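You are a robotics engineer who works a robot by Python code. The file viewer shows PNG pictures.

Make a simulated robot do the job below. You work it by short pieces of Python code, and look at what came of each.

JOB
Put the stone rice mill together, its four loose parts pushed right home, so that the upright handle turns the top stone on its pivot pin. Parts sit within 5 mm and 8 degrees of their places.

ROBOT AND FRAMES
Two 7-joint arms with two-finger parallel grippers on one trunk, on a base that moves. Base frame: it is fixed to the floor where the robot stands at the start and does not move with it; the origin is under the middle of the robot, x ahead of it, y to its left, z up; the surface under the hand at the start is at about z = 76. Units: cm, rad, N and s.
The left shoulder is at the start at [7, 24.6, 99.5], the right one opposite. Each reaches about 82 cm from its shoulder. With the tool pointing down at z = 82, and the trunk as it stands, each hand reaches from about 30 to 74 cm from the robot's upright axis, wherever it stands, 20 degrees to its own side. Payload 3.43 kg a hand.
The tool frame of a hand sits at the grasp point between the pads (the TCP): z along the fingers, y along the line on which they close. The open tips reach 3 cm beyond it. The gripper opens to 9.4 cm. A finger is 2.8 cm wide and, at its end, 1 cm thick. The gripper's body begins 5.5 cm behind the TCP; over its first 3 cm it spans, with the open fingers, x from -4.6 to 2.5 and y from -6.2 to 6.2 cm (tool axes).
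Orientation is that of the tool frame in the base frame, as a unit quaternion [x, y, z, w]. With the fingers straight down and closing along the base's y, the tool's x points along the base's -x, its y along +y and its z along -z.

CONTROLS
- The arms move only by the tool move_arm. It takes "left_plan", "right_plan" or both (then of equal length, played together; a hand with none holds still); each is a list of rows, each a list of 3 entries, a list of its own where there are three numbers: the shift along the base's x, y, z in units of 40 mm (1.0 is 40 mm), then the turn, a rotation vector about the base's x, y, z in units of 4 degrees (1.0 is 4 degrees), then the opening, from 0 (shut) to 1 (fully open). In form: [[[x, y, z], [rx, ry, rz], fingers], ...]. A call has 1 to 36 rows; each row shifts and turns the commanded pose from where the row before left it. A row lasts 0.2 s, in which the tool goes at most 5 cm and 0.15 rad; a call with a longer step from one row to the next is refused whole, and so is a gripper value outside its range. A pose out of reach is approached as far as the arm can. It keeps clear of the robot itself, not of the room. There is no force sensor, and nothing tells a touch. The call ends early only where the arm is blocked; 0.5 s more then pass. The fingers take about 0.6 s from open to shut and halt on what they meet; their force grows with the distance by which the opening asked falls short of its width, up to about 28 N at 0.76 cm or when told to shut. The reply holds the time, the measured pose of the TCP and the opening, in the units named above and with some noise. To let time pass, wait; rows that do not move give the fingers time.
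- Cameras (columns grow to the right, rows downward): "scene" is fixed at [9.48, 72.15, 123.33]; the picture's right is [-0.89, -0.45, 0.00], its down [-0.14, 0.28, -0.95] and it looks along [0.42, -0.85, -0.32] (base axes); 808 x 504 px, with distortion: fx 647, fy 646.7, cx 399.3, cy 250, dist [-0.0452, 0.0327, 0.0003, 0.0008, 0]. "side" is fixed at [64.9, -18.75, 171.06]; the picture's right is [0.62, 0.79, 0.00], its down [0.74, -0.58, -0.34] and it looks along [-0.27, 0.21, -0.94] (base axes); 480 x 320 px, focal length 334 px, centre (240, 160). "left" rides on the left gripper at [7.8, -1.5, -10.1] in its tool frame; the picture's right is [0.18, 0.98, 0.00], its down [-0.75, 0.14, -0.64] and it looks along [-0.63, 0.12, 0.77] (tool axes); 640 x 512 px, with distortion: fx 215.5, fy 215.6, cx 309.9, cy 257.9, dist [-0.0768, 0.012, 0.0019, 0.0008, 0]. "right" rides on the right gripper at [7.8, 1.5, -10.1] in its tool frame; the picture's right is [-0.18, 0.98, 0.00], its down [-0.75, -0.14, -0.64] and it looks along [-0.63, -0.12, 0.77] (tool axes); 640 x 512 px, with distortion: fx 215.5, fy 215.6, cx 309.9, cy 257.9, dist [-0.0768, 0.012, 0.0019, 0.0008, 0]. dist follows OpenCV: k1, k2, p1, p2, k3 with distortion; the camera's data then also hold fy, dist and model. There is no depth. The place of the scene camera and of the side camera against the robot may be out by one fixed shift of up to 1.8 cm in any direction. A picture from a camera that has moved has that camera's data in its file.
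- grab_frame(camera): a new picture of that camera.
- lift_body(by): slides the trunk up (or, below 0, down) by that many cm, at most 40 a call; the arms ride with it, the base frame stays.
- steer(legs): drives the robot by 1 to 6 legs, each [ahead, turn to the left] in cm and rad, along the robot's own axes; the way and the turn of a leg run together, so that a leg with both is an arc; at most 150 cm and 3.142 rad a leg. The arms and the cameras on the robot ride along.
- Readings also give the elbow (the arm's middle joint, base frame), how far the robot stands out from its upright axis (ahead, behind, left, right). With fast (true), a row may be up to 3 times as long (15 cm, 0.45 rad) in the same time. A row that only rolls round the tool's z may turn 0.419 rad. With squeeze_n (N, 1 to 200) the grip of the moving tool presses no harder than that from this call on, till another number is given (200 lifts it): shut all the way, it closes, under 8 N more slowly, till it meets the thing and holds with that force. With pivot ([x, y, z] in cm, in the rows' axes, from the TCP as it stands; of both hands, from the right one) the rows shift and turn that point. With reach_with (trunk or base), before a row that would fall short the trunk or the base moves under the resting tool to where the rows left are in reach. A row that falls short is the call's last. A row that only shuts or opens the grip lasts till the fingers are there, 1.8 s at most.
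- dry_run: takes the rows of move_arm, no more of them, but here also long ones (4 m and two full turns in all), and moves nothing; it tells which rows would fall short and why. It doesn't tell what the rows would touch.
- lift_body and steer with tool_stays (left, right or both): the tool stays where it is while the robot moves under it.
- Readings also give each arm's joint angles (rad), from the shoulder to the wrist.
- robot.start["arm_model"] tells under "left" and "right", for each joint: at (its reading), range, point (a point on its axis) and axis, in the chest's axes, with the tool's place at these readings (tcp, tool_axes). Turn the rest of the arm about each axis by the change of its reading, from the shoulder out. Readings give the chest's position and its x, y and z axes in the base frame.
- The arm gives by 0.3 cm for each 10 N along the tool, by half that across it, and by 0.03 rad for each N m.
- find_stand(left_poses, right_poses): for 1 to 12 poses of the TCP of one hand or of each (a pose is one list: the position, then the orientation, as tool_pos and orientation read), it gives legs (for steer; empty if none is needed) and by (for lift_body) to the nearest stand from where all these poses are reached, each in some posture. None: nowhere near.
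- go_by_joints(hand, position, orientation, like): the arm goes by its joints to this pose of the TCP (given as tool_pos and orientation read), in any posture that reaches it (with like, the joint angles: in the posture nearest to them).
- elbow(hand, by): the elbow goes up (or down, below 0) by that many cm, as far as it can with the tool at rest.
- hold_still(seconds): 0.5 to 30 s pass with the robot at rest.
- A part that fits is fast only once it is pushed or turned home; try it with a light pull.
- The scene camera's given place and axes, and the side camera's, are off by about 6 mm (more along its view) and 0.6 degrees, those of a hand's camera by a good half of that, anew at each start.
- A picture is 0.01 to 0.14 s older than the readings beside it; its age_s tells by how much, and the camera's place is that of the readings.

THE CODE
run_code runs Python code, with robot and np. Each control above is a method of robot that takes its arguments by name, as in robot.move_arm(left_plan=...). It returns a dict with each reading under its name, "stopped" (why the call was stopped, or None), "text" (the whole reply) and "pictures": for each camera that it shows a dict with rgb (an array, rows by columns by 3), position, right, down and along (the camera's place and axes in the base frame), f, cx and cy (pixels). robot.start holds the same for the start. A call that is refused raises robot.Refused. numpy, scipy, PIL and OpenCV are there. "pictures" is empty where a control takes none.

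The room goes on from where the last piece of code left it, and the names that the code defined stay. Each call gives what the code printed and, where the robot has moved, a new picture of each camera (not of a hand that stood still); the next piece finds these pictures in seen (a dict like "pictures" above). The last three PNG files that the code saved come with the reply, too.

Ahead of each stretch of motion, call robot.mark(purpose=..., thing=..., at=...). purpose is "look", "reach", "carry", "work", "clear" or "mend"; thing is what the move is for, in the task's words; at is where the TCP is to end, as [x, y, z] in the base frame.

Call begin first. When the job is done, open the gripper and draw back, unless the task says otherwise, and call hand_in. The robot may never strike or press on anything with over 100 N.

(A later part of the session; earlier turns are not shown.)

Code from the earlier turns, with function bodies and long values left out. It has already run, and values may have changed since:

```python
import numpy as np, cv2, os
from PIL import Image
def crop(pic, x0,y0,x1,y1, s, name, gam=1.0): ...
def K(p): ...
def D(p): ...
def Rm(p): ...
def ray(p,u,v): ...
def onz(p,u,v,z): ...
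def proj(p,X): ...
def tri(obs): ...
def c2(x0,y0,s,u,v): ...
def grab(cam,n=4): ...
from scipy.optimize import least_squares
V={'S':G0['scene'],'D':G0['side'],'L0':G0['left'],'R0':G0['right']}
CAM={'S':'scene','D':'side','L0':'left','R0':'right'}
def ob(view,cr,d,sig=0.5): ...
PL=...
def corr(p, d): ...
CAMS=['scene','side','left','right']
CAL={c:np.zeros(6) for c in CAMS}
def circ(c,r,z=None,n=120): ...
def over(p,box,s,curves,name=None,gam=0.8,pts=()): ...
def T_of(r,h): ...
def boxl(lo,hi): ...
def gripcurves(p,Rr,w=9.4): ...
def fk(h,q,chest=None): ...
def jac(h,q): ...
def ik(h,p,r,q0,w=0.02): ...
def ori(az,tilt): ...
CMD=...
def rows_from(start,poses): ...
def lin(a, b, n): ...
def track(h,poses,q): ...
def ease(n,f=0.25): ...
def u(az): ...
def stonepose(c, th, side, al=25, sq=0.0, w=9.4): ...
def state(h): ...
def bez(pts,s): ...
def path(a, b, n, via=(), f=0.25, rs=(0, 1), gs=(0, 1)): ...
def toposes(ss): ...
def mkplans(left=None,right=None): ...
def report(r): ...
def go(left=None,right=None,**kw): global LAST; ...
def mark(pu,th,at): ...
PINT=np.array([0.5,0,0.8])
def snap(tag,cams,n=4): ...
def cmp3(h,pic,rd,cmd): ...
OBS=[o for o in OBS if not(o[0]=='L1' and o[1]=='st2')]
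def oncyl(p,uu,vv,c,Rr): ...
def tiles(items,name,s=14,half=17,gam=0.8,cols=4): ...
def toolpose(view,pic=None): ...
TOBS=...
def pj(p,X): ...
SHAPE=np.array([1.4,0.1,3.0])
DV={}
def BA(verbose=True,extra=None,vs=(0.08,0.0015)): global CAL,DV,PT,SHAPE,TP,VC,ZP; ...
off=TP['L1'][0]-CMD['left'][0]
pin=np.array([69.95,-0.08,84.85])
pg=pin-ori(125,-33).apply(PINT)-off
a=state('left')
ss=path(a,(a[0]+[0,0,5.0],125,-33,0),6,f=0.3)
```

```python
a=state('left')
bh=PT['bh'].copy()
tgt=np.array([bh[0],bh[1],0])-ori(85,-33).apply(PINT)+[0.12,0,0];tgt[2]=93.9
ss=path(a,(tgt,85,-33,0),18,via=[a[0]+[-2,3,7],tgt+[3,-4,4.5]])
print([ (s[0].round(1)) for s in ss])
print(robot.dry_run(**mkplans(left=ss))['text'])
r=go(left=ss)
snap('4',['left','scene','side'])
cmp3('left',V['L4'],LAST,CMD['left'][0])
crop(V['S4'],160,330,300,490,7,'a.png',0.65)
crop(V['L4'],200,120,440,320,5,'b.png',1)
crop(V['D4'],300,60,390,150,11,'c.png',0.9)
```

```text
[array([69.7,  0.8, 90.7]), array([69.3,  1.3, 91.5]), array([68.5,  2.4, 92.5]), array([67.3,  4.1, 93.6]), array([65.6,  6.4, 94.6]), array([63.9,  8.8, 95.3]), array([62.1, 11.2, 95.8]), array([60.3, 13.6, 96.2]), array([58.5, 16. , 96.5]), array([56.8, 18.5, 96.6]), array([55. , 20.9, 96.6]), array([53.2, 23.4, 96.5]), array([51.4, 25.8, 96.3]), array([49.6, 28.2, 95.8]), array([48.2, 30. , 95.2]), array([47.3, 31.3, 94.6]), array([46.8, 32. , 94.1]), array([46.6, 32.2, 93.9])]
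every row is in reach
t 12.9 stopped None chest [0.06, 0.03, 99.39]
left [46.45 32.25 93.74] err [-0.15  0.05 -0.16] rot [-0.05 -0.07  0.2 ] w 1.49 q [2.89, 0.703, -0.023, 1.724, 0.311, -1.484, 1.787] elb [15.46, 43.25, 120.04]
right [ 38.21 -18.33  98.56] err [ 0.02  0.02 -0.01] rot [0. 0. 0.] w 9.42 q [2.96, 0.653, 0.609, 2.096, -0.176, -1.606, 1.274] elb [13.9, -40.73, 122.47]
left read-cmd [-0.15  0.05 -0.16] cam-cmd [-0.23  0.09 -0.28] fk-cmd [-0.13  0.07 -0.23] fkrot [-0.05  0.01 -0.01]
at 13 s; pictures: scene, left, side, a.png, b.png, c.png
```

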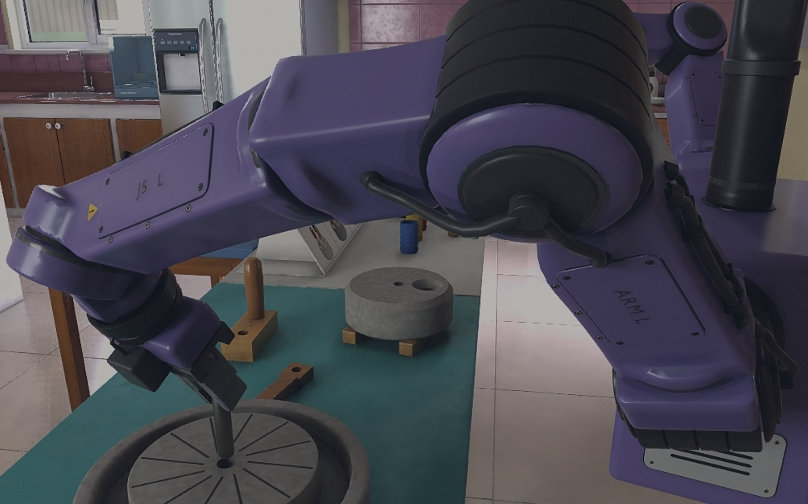

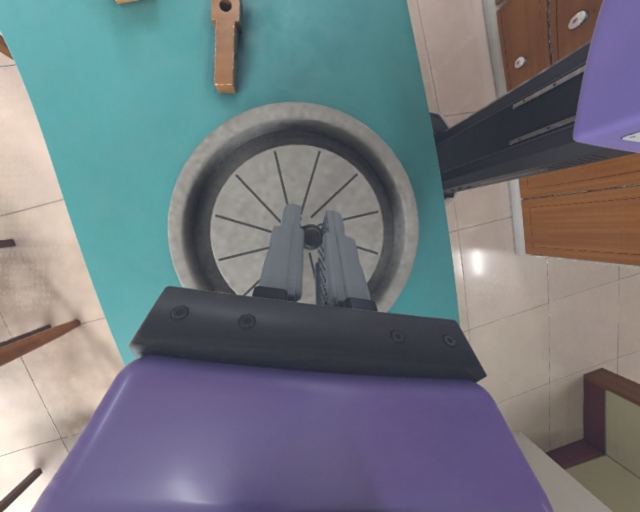

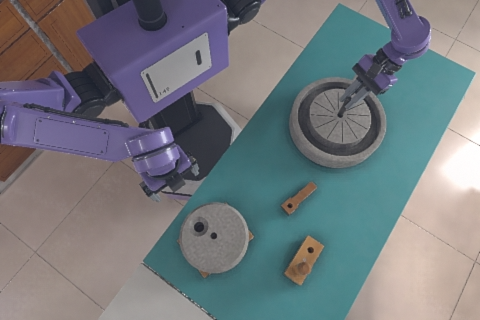

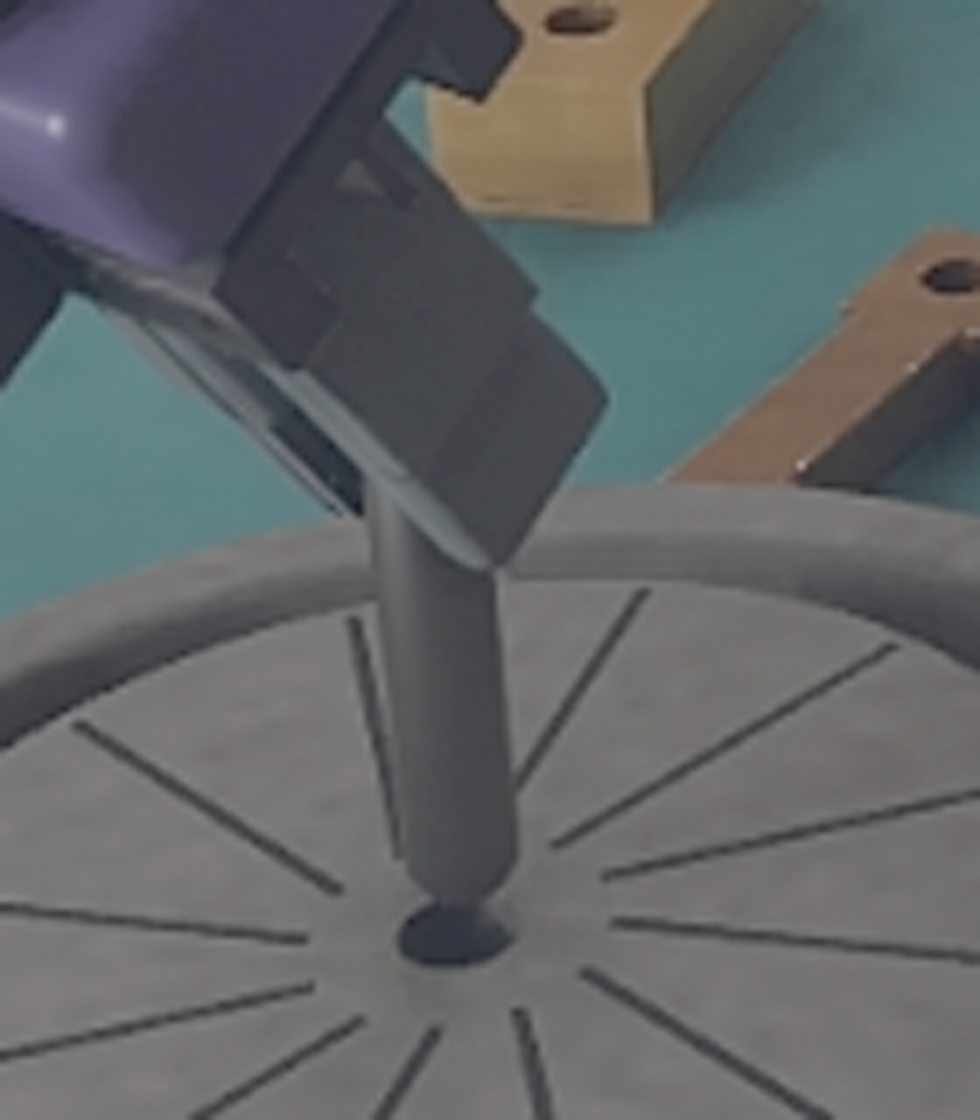

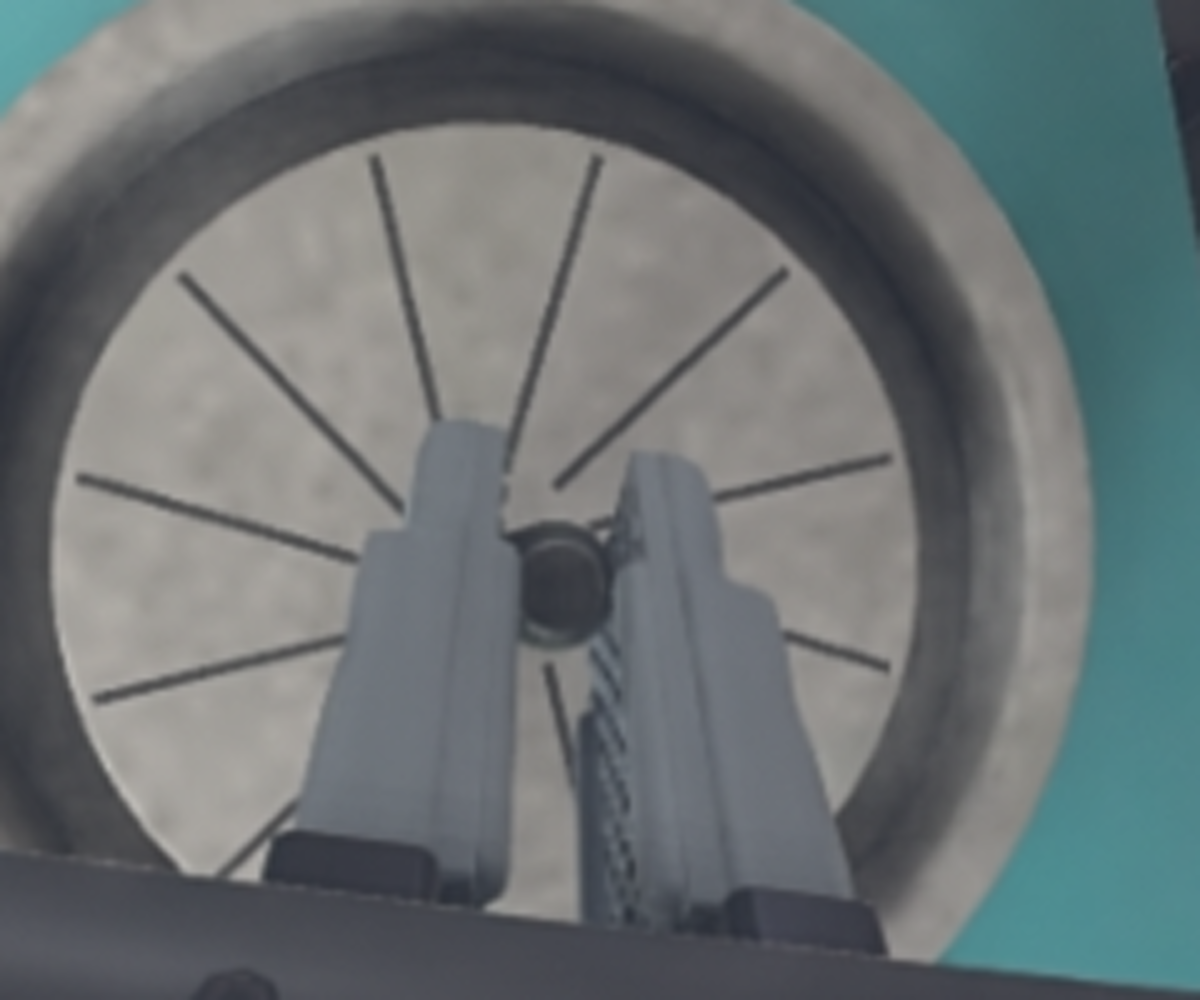

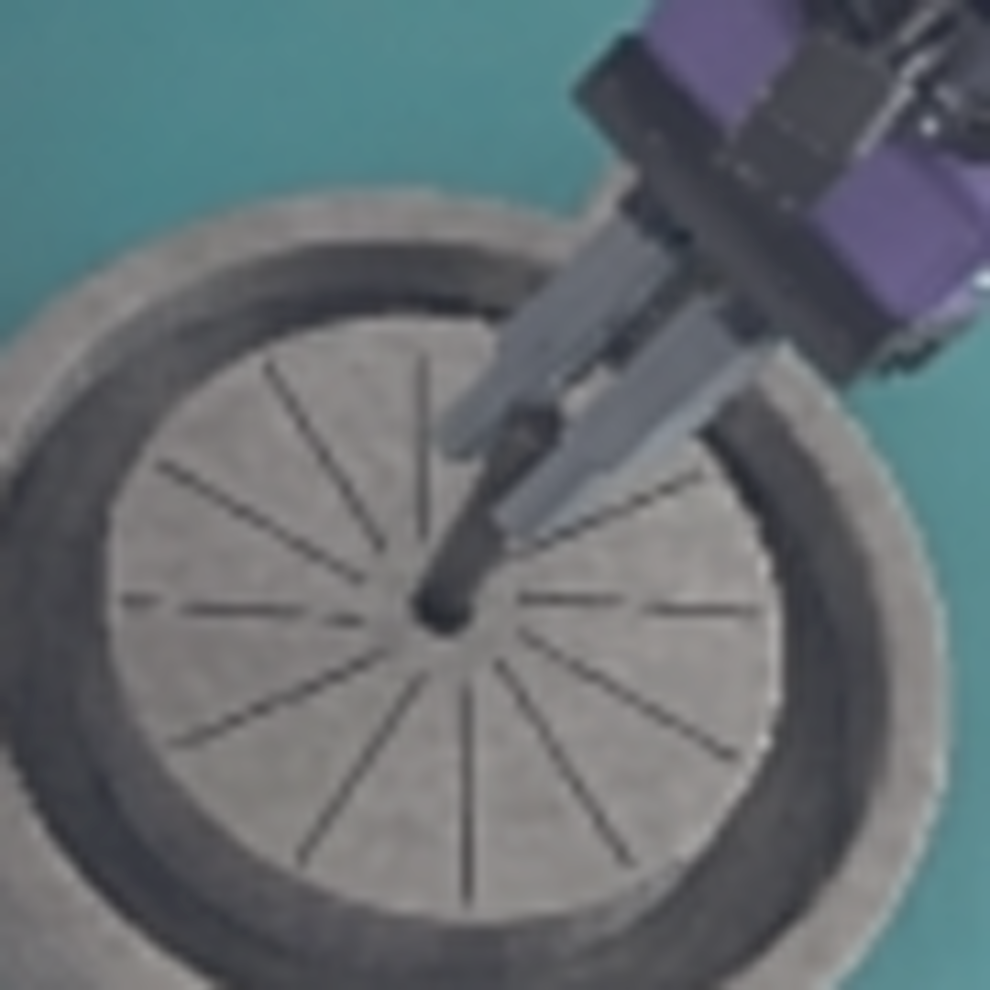

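```python
ob('L4',(200,120,5),dict(g6=(373,156),g7=(599,156),g8=(788,269),g9=(891,457),g10=(890,668),g5=(180,273),g4=(77,478),g3=(94,700),pt4=(563,581)),0.4)
OBS.append(('L4','ah',225.5,5.0,0.7))
ob('D4',(300,60,11),dict(pt4=(537,422)),0.6)
ob('L2',(240,100,6),dict(screw=(488,620),st4=(522,147),st2=(137,927)),0.4)
OBS+=[('L2','hant',398.5,100.5,0.7),('L2','sh',615.7,231.5,0.8)]
TOBS+=[('L4','L4',1,-1,1.49,*c2(200,120,5,507,429),.5),('L4','L4',1,1,1.49,*c2(200,120,5,633,452),.5)]
s=BA()
bh=PT['bh'];print(bh,PT['pt4'])
p,q=TP['L4']
top=onz(VC['L4'],*c2(200,120,5,563,581),p[2]-0.39);print('pin top',top,q.inv().apply(top-p))
top2=onz(VC['L2'],*c2(240,100,6,424,820),PT['pint'][2]);print('pin top at grasp',top2,PT['pinb'],PT['pint'])
def cylsil(p,a,b,r):
    a=np.array(a);b=np.array(b);ax=(b-a)/np.linalg.norm(b-a);n=np.cross(ax,a-p['position']);n/=np.linalg.norm(n)
    return [np.array([a+r*n,b+r*n]),np.array([a-r*n,b-r*n])]
bot=top-[0,0,8.55]
cs=cylsil(VC['S4'],top,bot+[0,0,.4],0.78)+[circ(bot+[0,0,.4],0.78),circ(bot,0.55),circ(bh,0.82)]
over(VC['S4'],(200,390,250,480),13,cs,'a.png',0.65)
cs=cylsil(VC['D4'],top,bot+[0,0,.4],0.78)+[circ(top,0.55),circ(bot,0.55),circ(bh,0.82)]
over(VC['D4'],(325,88,360,125),25,cs,'b.png',0.9)
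```

```text
scene [1.356 0.153 0.066] [-0.115 -0.72  -0.226]
side [-0.353  0.176 -0.359] [-0.042  0.421  0.287]
left [ 0.061 -0.026  0.435] [-0.054 -0.067  0.14 ]
right [ 0.317 -0.141  0.352] [-0.031 -0.055 -0.137]
{'bed': 83.81, 'stone': 84.09, 'arm': 77.68, 'stand': 79.27, 'bat': 77.99, 'table': 75.87} shape [1.378 0.106 3.011]
L0 [ 0.11  0.03 -0.01] [ 0.03 -0.07 -0.03] tcp [ 42.816  14.256 107.717]
R0 [ 0.02 -0.02  0.01] [-0.    0.   -0.01] tcp [ 38.195 -18.566  98.466]
L1 [ 0.05 -0.03 -0.03] [-0.02  0.01  0.02] tcp [67.495  2.453 91.538]
L2 [-0.05 -0.02  0.02] [-0.    0.02 -0.01] tcp [69.524  0.725 85.183]
L4 [ 0.02 -0.08  0.01] [-0.04 -0.01  0.01] tcp [46.346 32.245 93.607]
cost 47.0767667357551 391 192
[46.44  31.397 83.81 ] [46.189 31.29  93.081]
pin top [46.204 31.287 93.217] [0.6   0.061 0.852]
pin top at grasp [70.091 -0.005 84.821] [69.945 -0.045 79.266] [69.963 -0.081 84.821]
at 13 s; pictures: a.png, b.png
```

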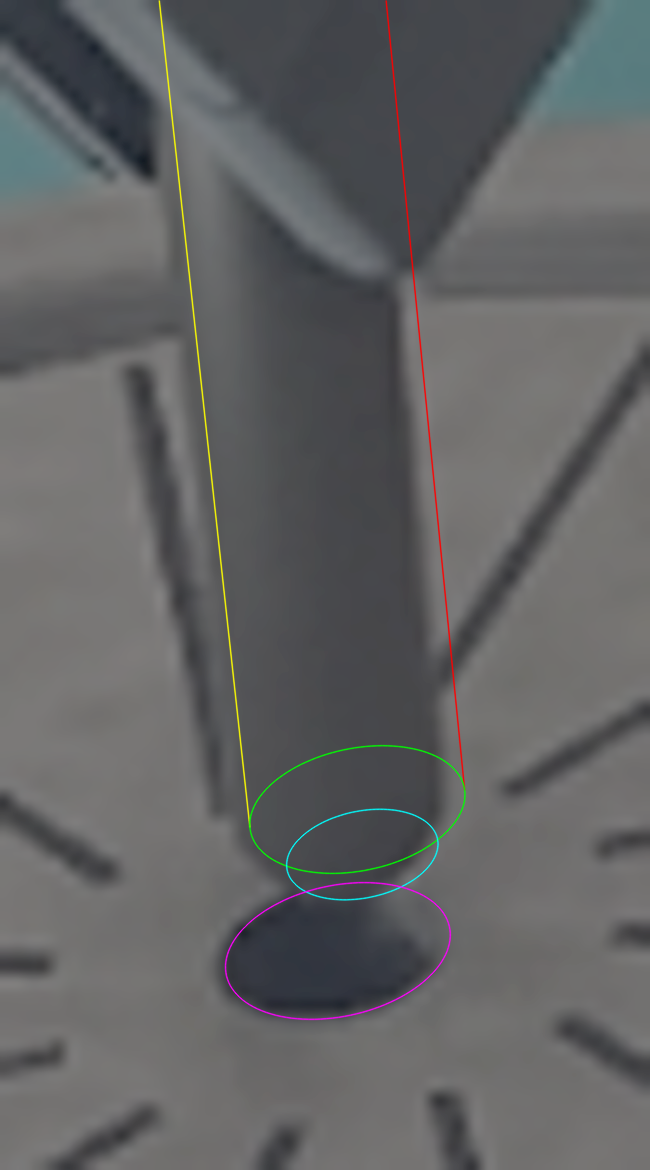

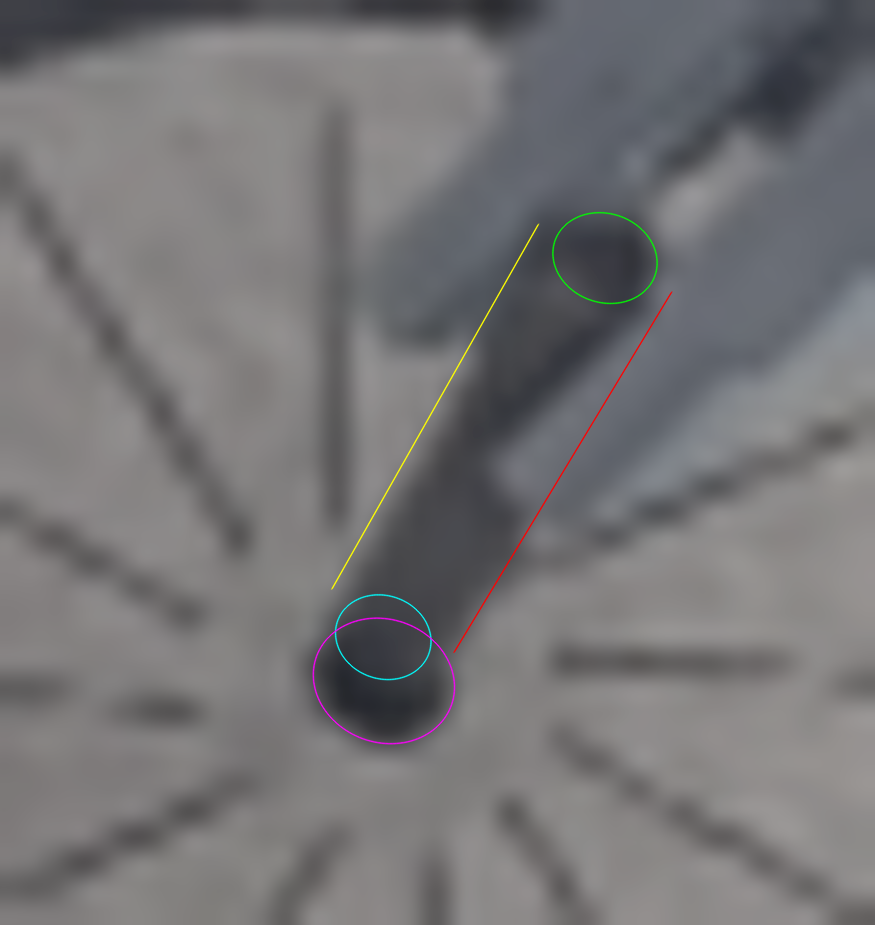

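```python
a=state('left')
p0=a[0]+[0.15,0.03,0]
ss=[(p0+[0,0,-dz],85,-33,0) for dz in (0.15,0.45,0.8,1.2,1.7,2.3,2.9,3.4,3.75,3.9)]
mark('carry','pivot pin',ss[-1][0])
r=go(left=ss)
snap('5',['left','scene'])
cmp3('left',V['L5'],LAST,CMD['left'][0])
crop(V['S5'],160,370,300,490,7,'a.png',0.65)
```

```text
t 15.3 stopped None chest [0.05, 0.03, 99.34]
left [46.62 32.16 89.93] err [-0.13 -0.07 -0.07] rot [ 0.   -0.12  0.3 ] w 1.49 q [2.824, 0.733, -0.021, 1.749, 0.246, -1.384, 1.724] elb [16.69, 44.18, 119.0]
right [ 38.21 -18.33  98.57] err [0.02 0.02 0.  ] rot [0. 0. 0.] w 9.42 q [2.96, 0.653, 0.609, 2.094, -0.176, -1.607, 1.274] elb [13.9, -40.73, 122.47]
left read-cmd [-0.13 -0.07 -0.07] cam-cmd [-0.22 -0.05 -0.17] fk-cmd [-0.13  0.05 -0.12] fkrot [ 0.02  0.1  -0.09]
at 15 s; pictures: scene, left, side, a.png
```

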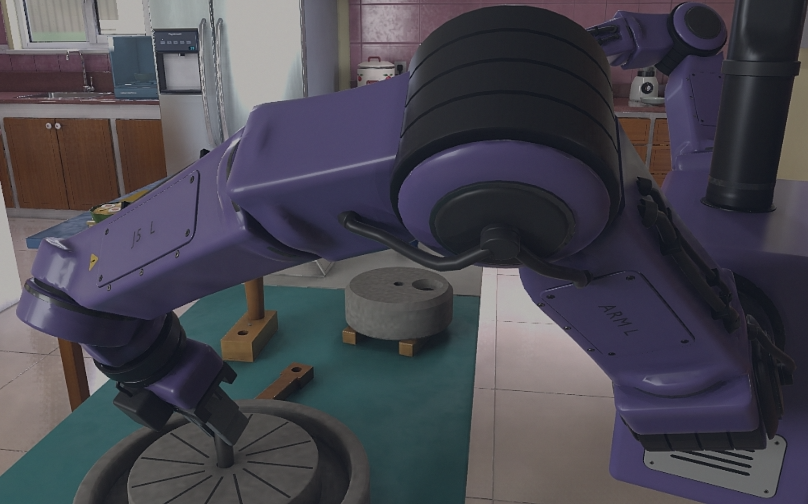

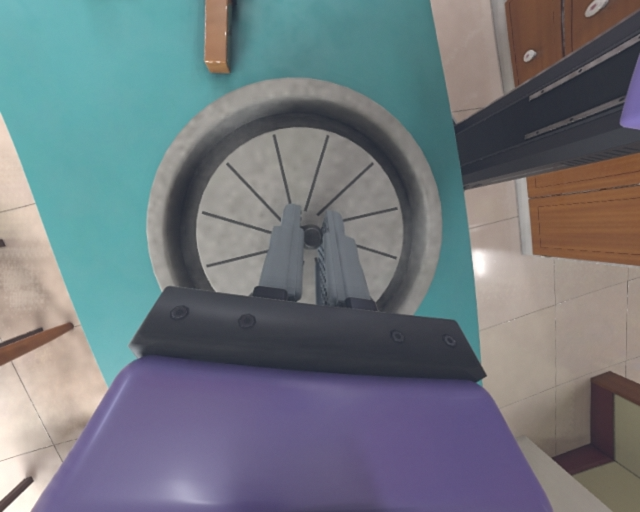

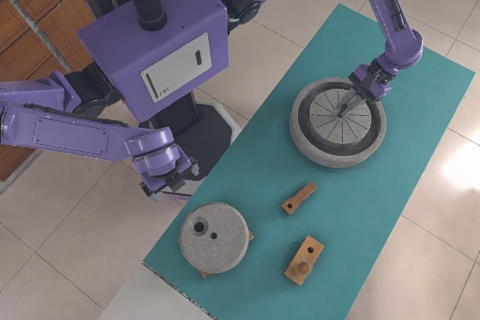

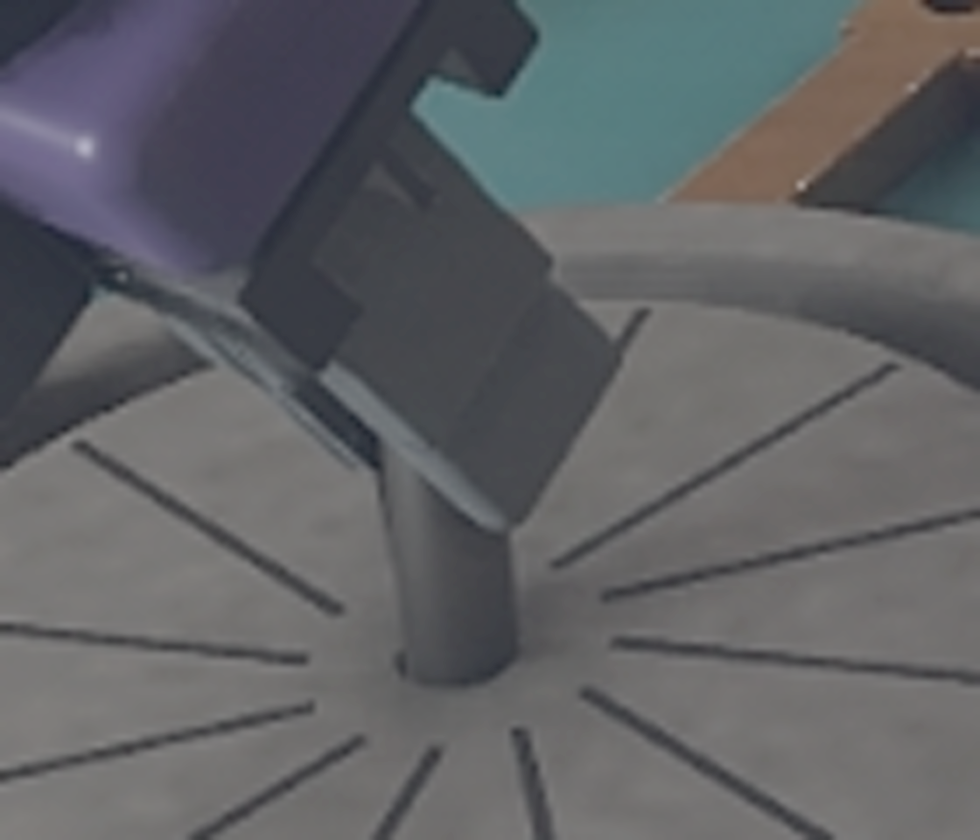

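```python
def depth_check(tag,n=3):
    snap(tag,['left'],n);p=V['L'+tag]
    return p
def pnp_view(p,names,cam):
    # refine one hand view from groove ends found near their predicted places
    return corr(p,CAL[cam])
a=state('left')
ss=[(a[0]+[0,0,-dz],85,-33,0) for dz in (0.25,0.5,0.75,1.0)]
mark('work','pivot pin',ss[-1][0])
r=go(left=ss)
snap('6',['left','scene'])
cmp3('left',V['L6'],LAST,CMD['left'][0])
A=cv2.resize(V['S5']['rgb'][390:490,180:280],None,fx=7,fy=7,interpolation=cv2.INTER_CUBIC);B=cv2.resize(V['S6']['rgb'][390:490,180:280],None,fx=7,fy=7,interpolation=cv2.INTER_CUBIC)
Image.fromarray((255*(np.hstack([A,B])/255.)**.65).astype(np.uint8)).save('a.png')
def side_by(views,box,s,name,gam=0.8):
    x0,y0,x1,y1=box
    ims=[cv2.resize(V[v]['rgb'][y0:y1,x0:x1],None,fx=s,fy=s,interpolation=cv2.INTER_CUBIC) for v in views]
    Image.fromarray((255*(np.hstack(ims)/255.)**gam).astype(np.uint8)).save(name)
side_by(['L4','L5','L6'],(290,200,340,260),10,'b.png')
```

```text
t 16.3 stopped None chest [-0.3, 0.04, 99.55]
left [46.56 32.08 89.84] err [-0.19 -0.15  0.84] rot [-0.06 -0.33  0.45] w 1.49 q [2.815, 0.735, -0.019, 1.744, 0.246, -1.377, 1.716] elb [16.9, 43.92, 119.01]
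right [ 38.11 -18.46  98.54] err [-0.08 -0.11 -0.03] rot [ 0.11 -0.11  0.  ] w 9.42 q [2.96, 0.653, 0.609, 2.096, -0.178, -1.604, 1.274] elb [13.83, -40.92, 122.49]
left read-cmd [-0.19 -0.15  0.84] cam-cmd [-0.36 -0.06  0.74] fk-cmd [-0.29  0.11  0.87] fkrot [-0.07  0.11 -0.14]
at 16 s; pictures: scene, side, a.png, b.png
```

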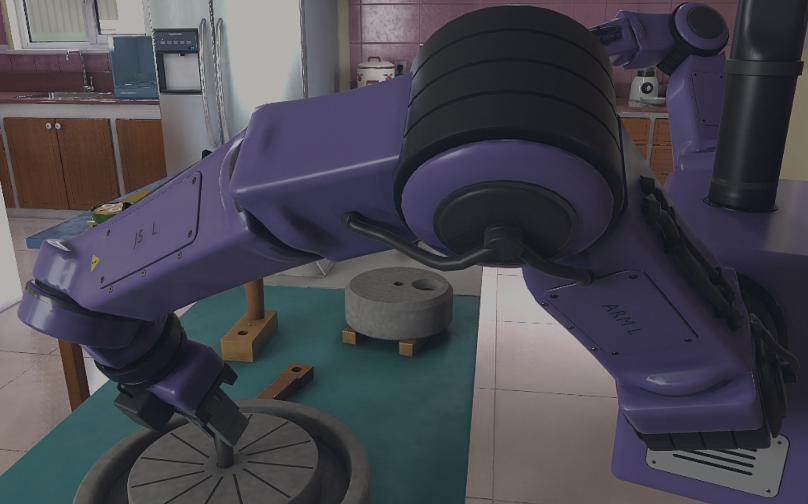

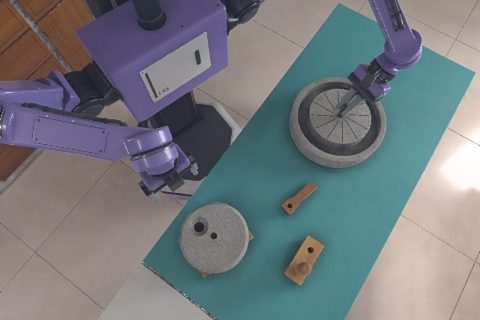

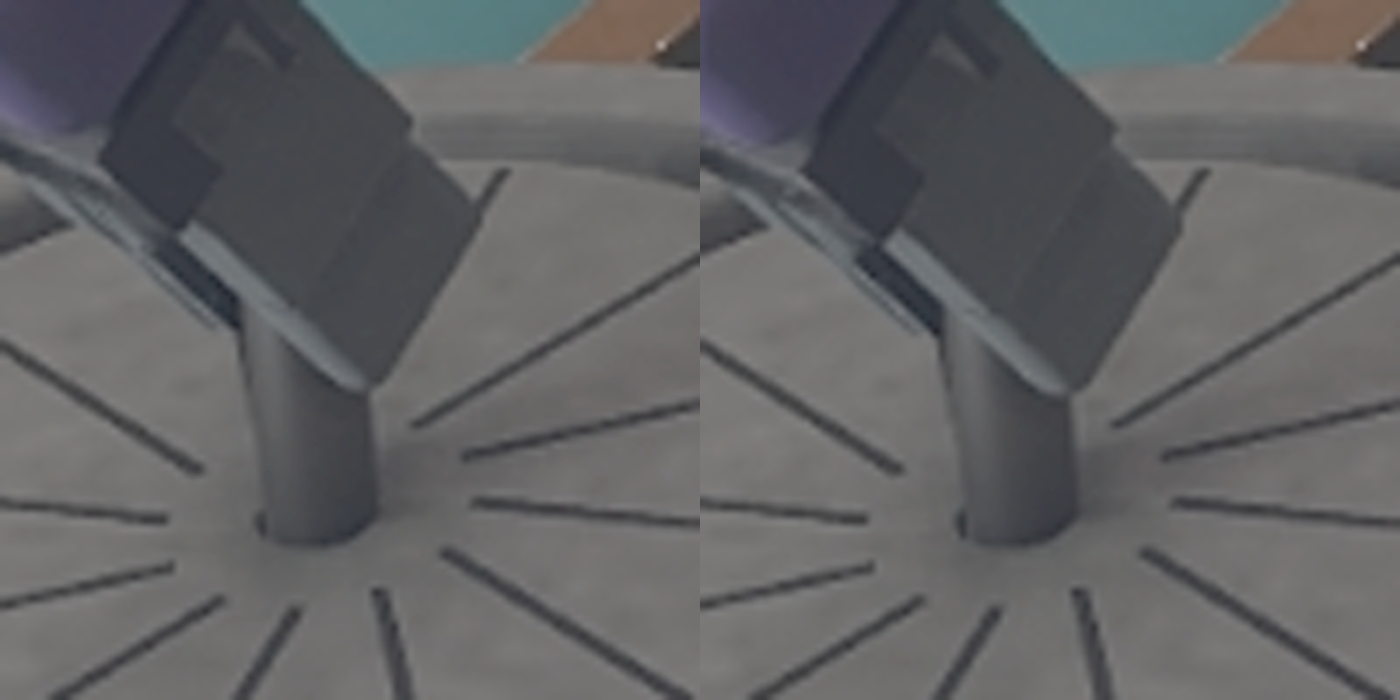

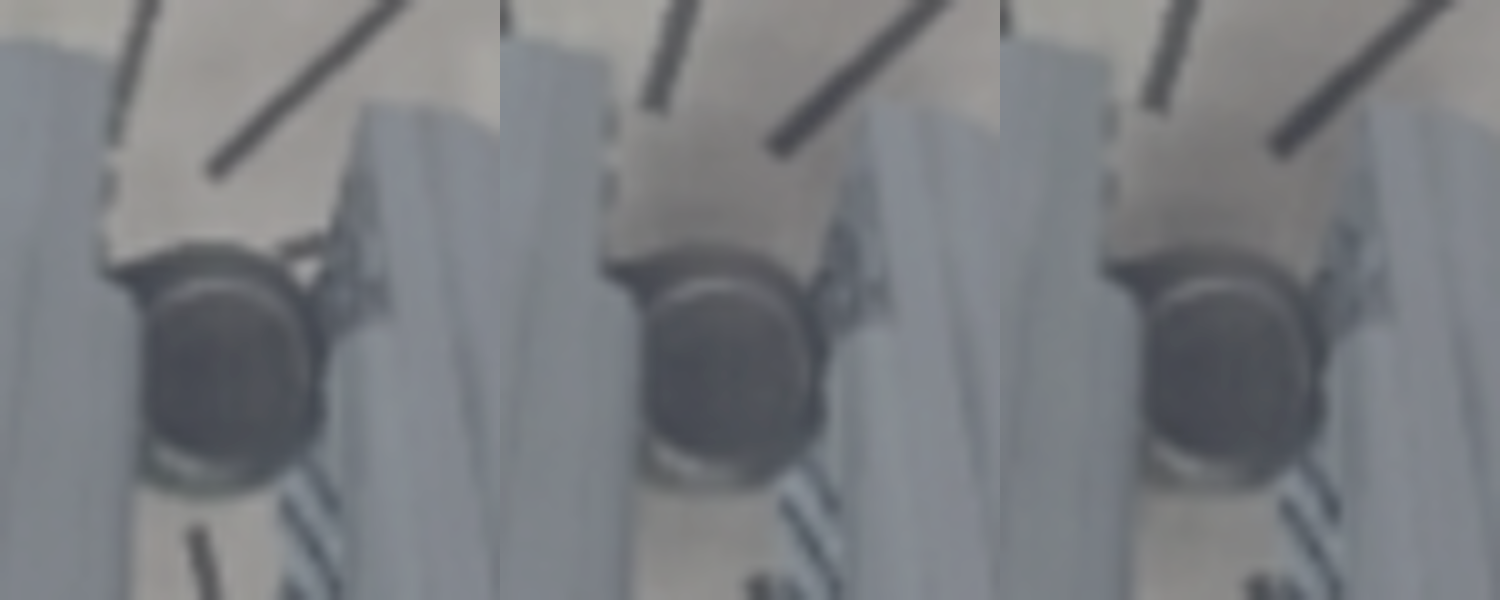

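```python
a=state('left')
ss=[(a[0]+[0,0,dz],85,-33,0) for dz in (0.4,0.85,1.2,1.4)]
mark('work','pivot pin',ss[-1][0])
r=go(left=ss)
snap('7',['left','scene'])
cmp3('left',V['L7'],LAST,CMD['left'][0])
side_by(['S5','S6','S7'],(195,410,260,480),7,'a.png',.65)
side_by(['L5','L6','L7'],(290,200,340,260),10,'b.png')
```

```text
t 17.6 stopped None chest [-0.06, 0.1, 99.44]
left [46.55 32.18 90.3 ] err [-0.2  -0.05 -0.1 ] rot [0.03 0.01 0.18] w 1.5 q [2.833, 0.728, -0.024, 1.749, 0.255, -1.391, 1.726] elb [16.32, 44.13, 119.15]
right [ 38.19 -18.4   98.45] err [ 0.   -0.05 -0.12] rot [0. 0. 0.] w 9.42 q [2.96, 0.653, 0.609, 2.094, -0.175, -1.607, 1.274] elb [13.93, -40.59, 122.41]
left read-cmd [-0.2  -0.05 -0.1 ] cam-cmd [-0.33  0.07 -0.27] fk-cmd [-0.26  0.09 -0.03] fkrot [-0.08 -0.14  0.03]
at 18 s; pictures: scene, left, side, a.png, b.png
```

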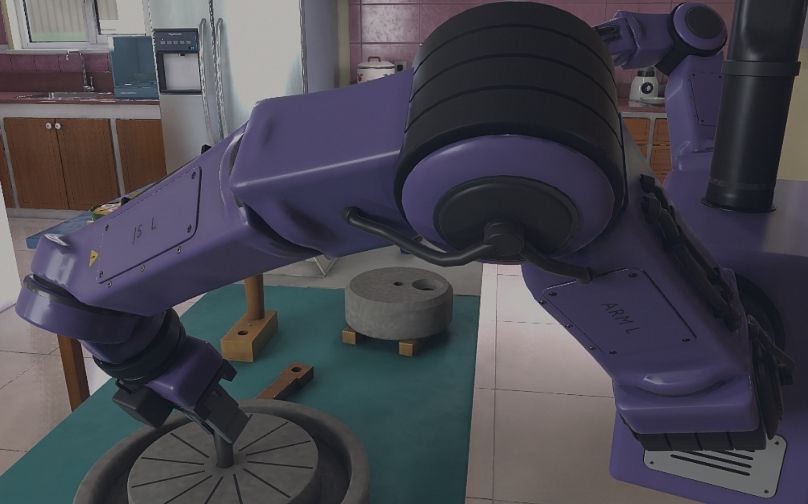

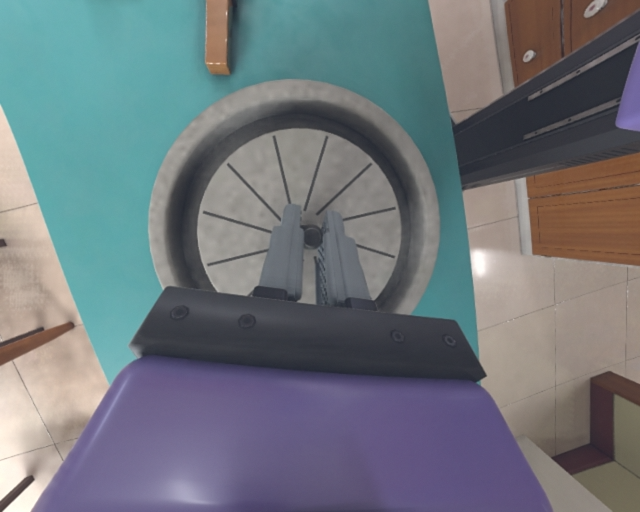

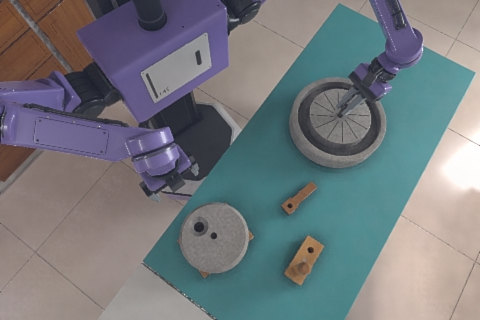

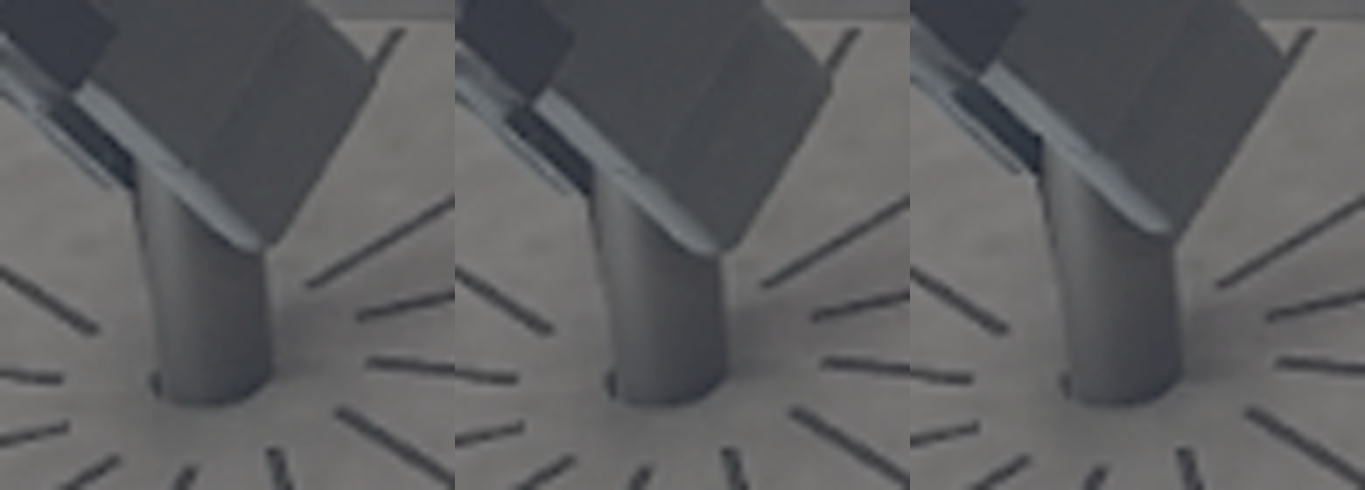

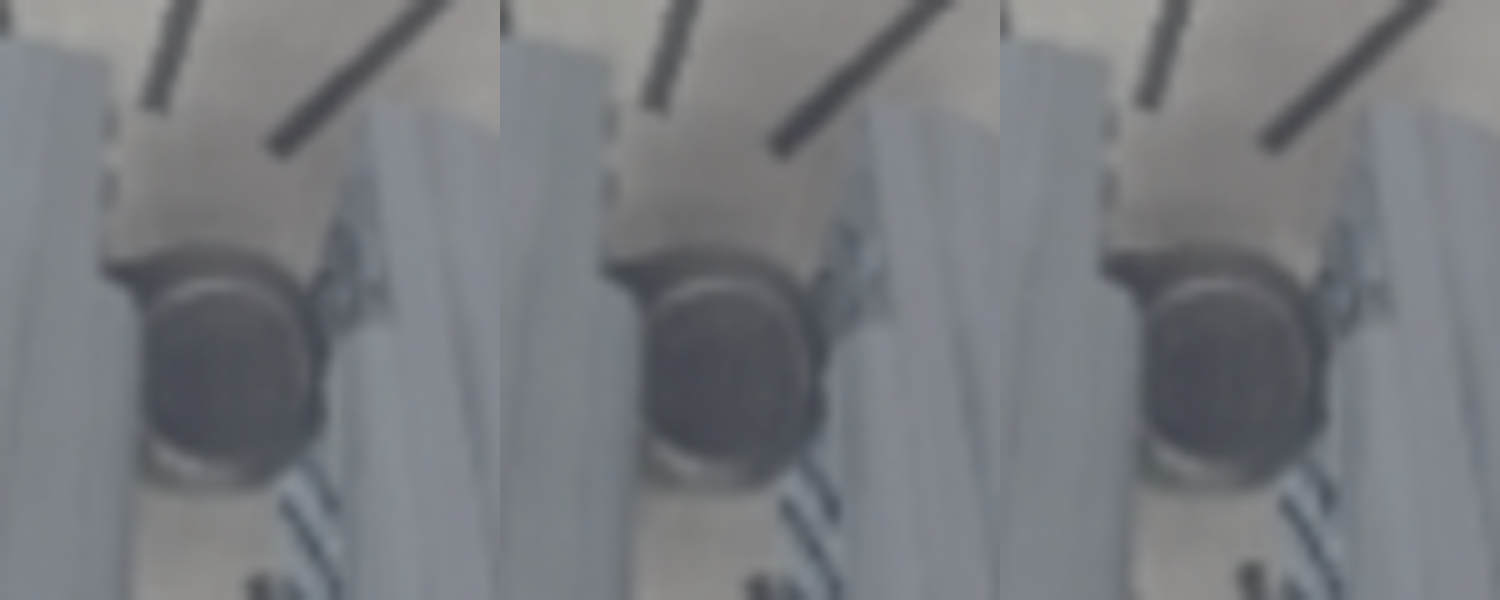

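```python
a=state('left')
ss=[(a[0]+[0.05,0,-dz],85,-33,0) for dz in (0.4,0.9,1.4,1.75,1.95,1.95)]
mark('work','pivot pin',ss[-1][0]+[0,0,1.4])
r=go(left=ss)
print(r['chest axes'])
snap('8',['left','scene'])
cmp3('left',V['L8'],LAST,CMD['left'][0])
side_by(['S5','S6','S8'],(195,410,260,480),7,'a.png',.65)
side_by(['L5','L6','L8'],(290,200,340,260),10,'b.png')
```

```text
t 19.0 stopped None chest [-0.21, -0.03, 99.44]
left [46.51 32.22 89.58] err [-0.29 -0.01  1.13] rot [-0.4  -0.39  0.22] w 1.52 q [2.808, 0.737, -0.024, 1.745, 0.25, -1.367, 1.698] elb [16.85, 44.07, 118.79]
right [ 37.95 -18.66  98.61] err [-0.24 -0.31  0.04] rot [ 0.11 -0.11  0.  ] w 9.42 q [2.96, 0.653, 0.609, 2.096, -0.176, -1.606, 1.274] elb [13.57, -41.05, 122.82]
[[1.0, 0.0001, 0.0025], [-0.0001, 1.0, 0.0015], [-0.0025, -0.0015, 1.0]]
left read-cmd [-0.29 -0.01  1.13] cam-cmd [-0.36  0.01  0.88] fk-cmd [-0.24  0.08  0.92] fkrot [-0.13  0.02  0.05]
at 19 s; pictures: scene, left, side, a.png, b.png
```

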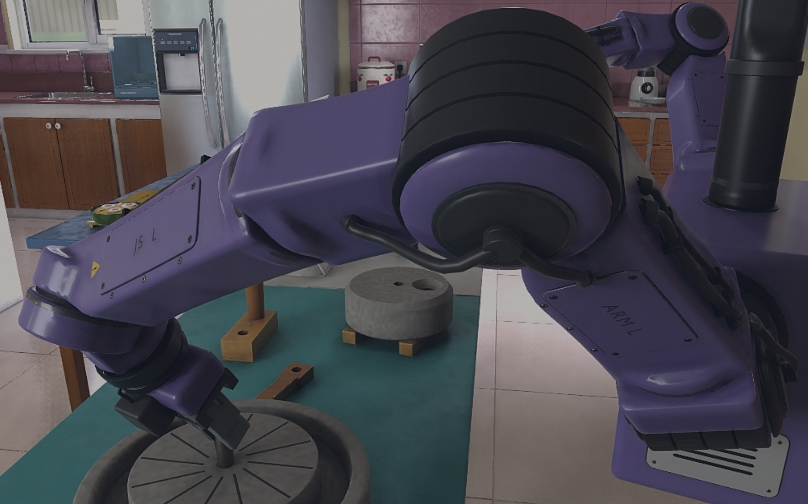

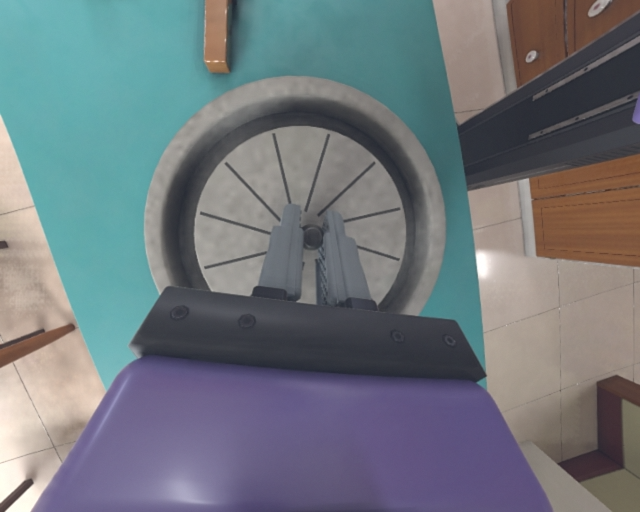

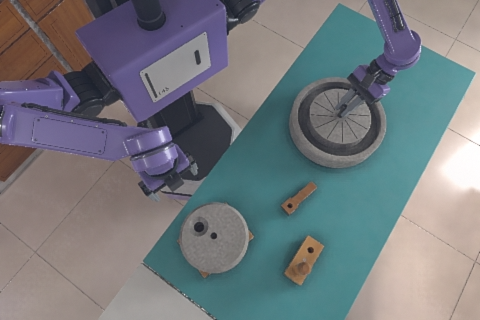

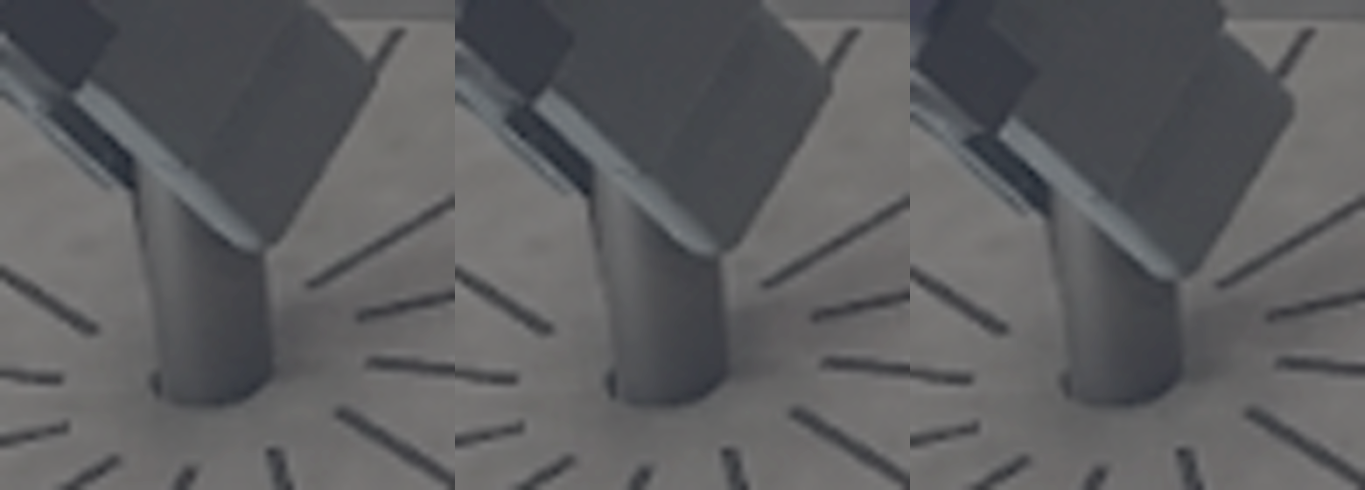

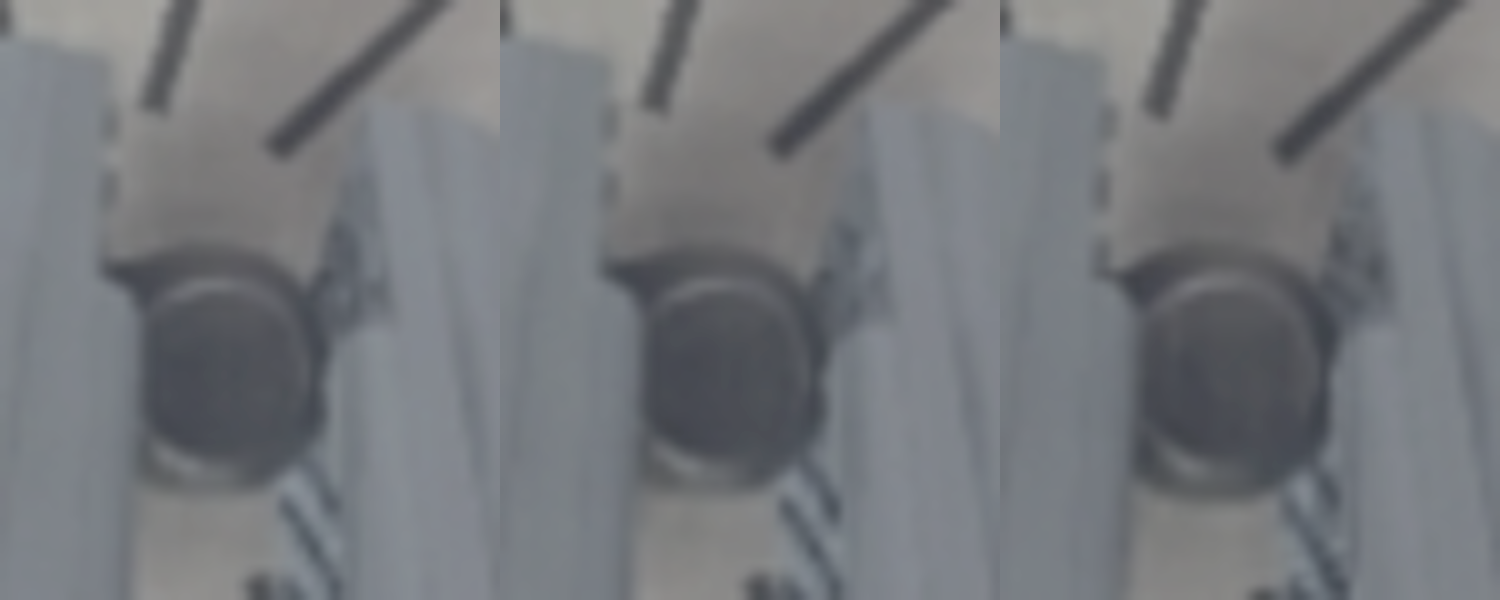

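```python
TH0,TH1=73.,115.
OFFS={'left':np.array([-0.22,0,-0.2]),'right':np.array([0,-0.2,-0.1])}
def sp(h,c,th,back=0.0,up=0.0):
    p,az,tl=stonepose(c,th,h,25,-back,9.62)
    return (p+[0,0,up]-OFFS[h],az,tl,1.0)
c0=np.array([PT['sh'][0],PT['sh'][1],81.0]);print(c0)
a=state('left')
rel=[(a[0]+[0,0,0.6],85,-33,0.0),(a[0]+[0,0,1.1],85,-33,0.3),(a[0]+[0,0.1,1.5],85,-33,0.4),(a[0]+[0,0.4,3.0],85,-33,0.45),(a[0]+[0.1,0.6,5.0],85,-33,0.5)]
preL=sp('left',c0,TH0,2.5,1.0);preR=sp('right',c0,TH0,2.5,1.0)
sl=rel+path(rel[-1],preL,20,via=[rel[-1][0]+[0,0,8],np.array([52,12,99]),preL[0]+[1,4,7]],f=0.2,gs=(0,0.5))
sr=path(state('right'),preR,25,via=[[40,-30,99],preR[0]+[-2,-5,8]])
def hull(s):
    R_=ori(s[1],s[2]);w=s[3]*9.4
    pts=[[x,y,z] for x in(-1.4,1.4) for y in(-w/2-1.5,-w/2,w/2,w/2+1.5) for z in(3,0,-3,-5.5)]+[[x,y,z] for x in(-4.6,2.5) for y in(-1.5,0,1.5) for z in(-5.5,-9)]+[[x,y,z] for x in(-2.5,2.5) for y in(-6.2,6.2) for z in(-5.5,-9)]+[[x,y,z] for x in(-4.5,4.5) for y in(-4.5,4.5) for z in(-13,-19,-23)]+[[10,0,-10]]
    return s[0]+R_.apply(pts)
def cyld(P,c,r,z0,z1):
    dr=np.hypot(P[:,0]-c[0],P[:,1]-c[1])-r;dz=np.maximum(P[:,2]-z1,z0-P[:,2])
    return np.where((dr>0)&(dz>0),np.hypot(dr,dz),np.maximum(dr,dz)).min()
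def clear(ss,obs):
    return {k:[round(float(cyld(hull(s),*o)),1) for s in ss] for k,o in obs.items()}
bh=PT['bh']
obs=dict(stone=(c0,9,78,84.1),mill=(bh,14,76,83.8),pin=(bh,0.8,80,89.3),handle=(PT['hant'],1.5,76,89.4),table=(c0,300,0,76))
for k,v in clear(sl,obs).items(): print('L',k,v)
for k,v in clear(sr,obs).items(): print('R',k,min(v),v[-6:])
print(robot.dry_run(**mkplans(left=sl,right=sr))['text'])
```

```text
[ 51.817 -18.346  81.   ]
L stone [38.9, 38.8, 38.8, 39.3, 39.8, 39.8, 39.8, 39.0, 37.0, 34.5, 31.8, 29.1, 26.4, 23.7, 21.1, 18.4, 15.8, 13.2, 10.6, 8.2, 5.8, 3.9, 2.8, 2.3, 2.1]
L mill [2.0, 2.5, 2.9, 4.4, 6.4, 6.7, 7.8, 9.2, 10.3, 10.8, 10.8, 10.5, 10.0, 9.6, 9.8, 10.4, 9.8, 9.9, 10.0, 8.9, 8.6, 7.5, 6.7, 6.1, 5.9]
L pin [-0.3, 0.4, 0.9, 1.2, 1.7, 1.9, 2.7, 3.9, 5.3, 7.0, 9.1, 9.8, 10.5, 11.7, 12.5, 12.7, 13.4, 13.9, 14.3, 14.5, 15.2, 16.1, 16.9, 17.3, 17.4]
L handle [40.9, 40.0, 39.8, 40.0, 40.0, 40.0, 39.7, 38.7, 36.5, 33.6, 30.7, 27.8, 24.9, 22.0, 19.2, 16.7, 14.4, 12.3, 10.7, 9.6, 8.7, 8.0, 7.6, 7.5, 7.5]
L table [9.8, 10.3, 10.7, 12.2, 14.2, 14.5, 15.6, 17.0, 18.1, 18.6, 18.6, 18.3, 17.8, 17.1, 16.3, 15.3, 14.1, 12.9, 11.4, 9.8, 8.0, 6.2, 4.8, 4.0, 3.7]
R stone 1.9 [2.1, 2.1, 2.0, 2.0, 2.0, 1.9]
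R mill 32.4 [46.0, 45.1, 44.4, 43.9, 43.6, 43.5]
R pin 43.9 [59.2, 58.3, 57.6, 57.1, 56.8, 56.7]
R handle 27.6 [28.3, 28.1, 27.9, 27.8, 27.7, 27.6]
R table 3.6 [5.9, 5.0, 4.4, 3.9, 3.7, 3.6]
every row is in reach
at 19 s; pictures: scene, side
```

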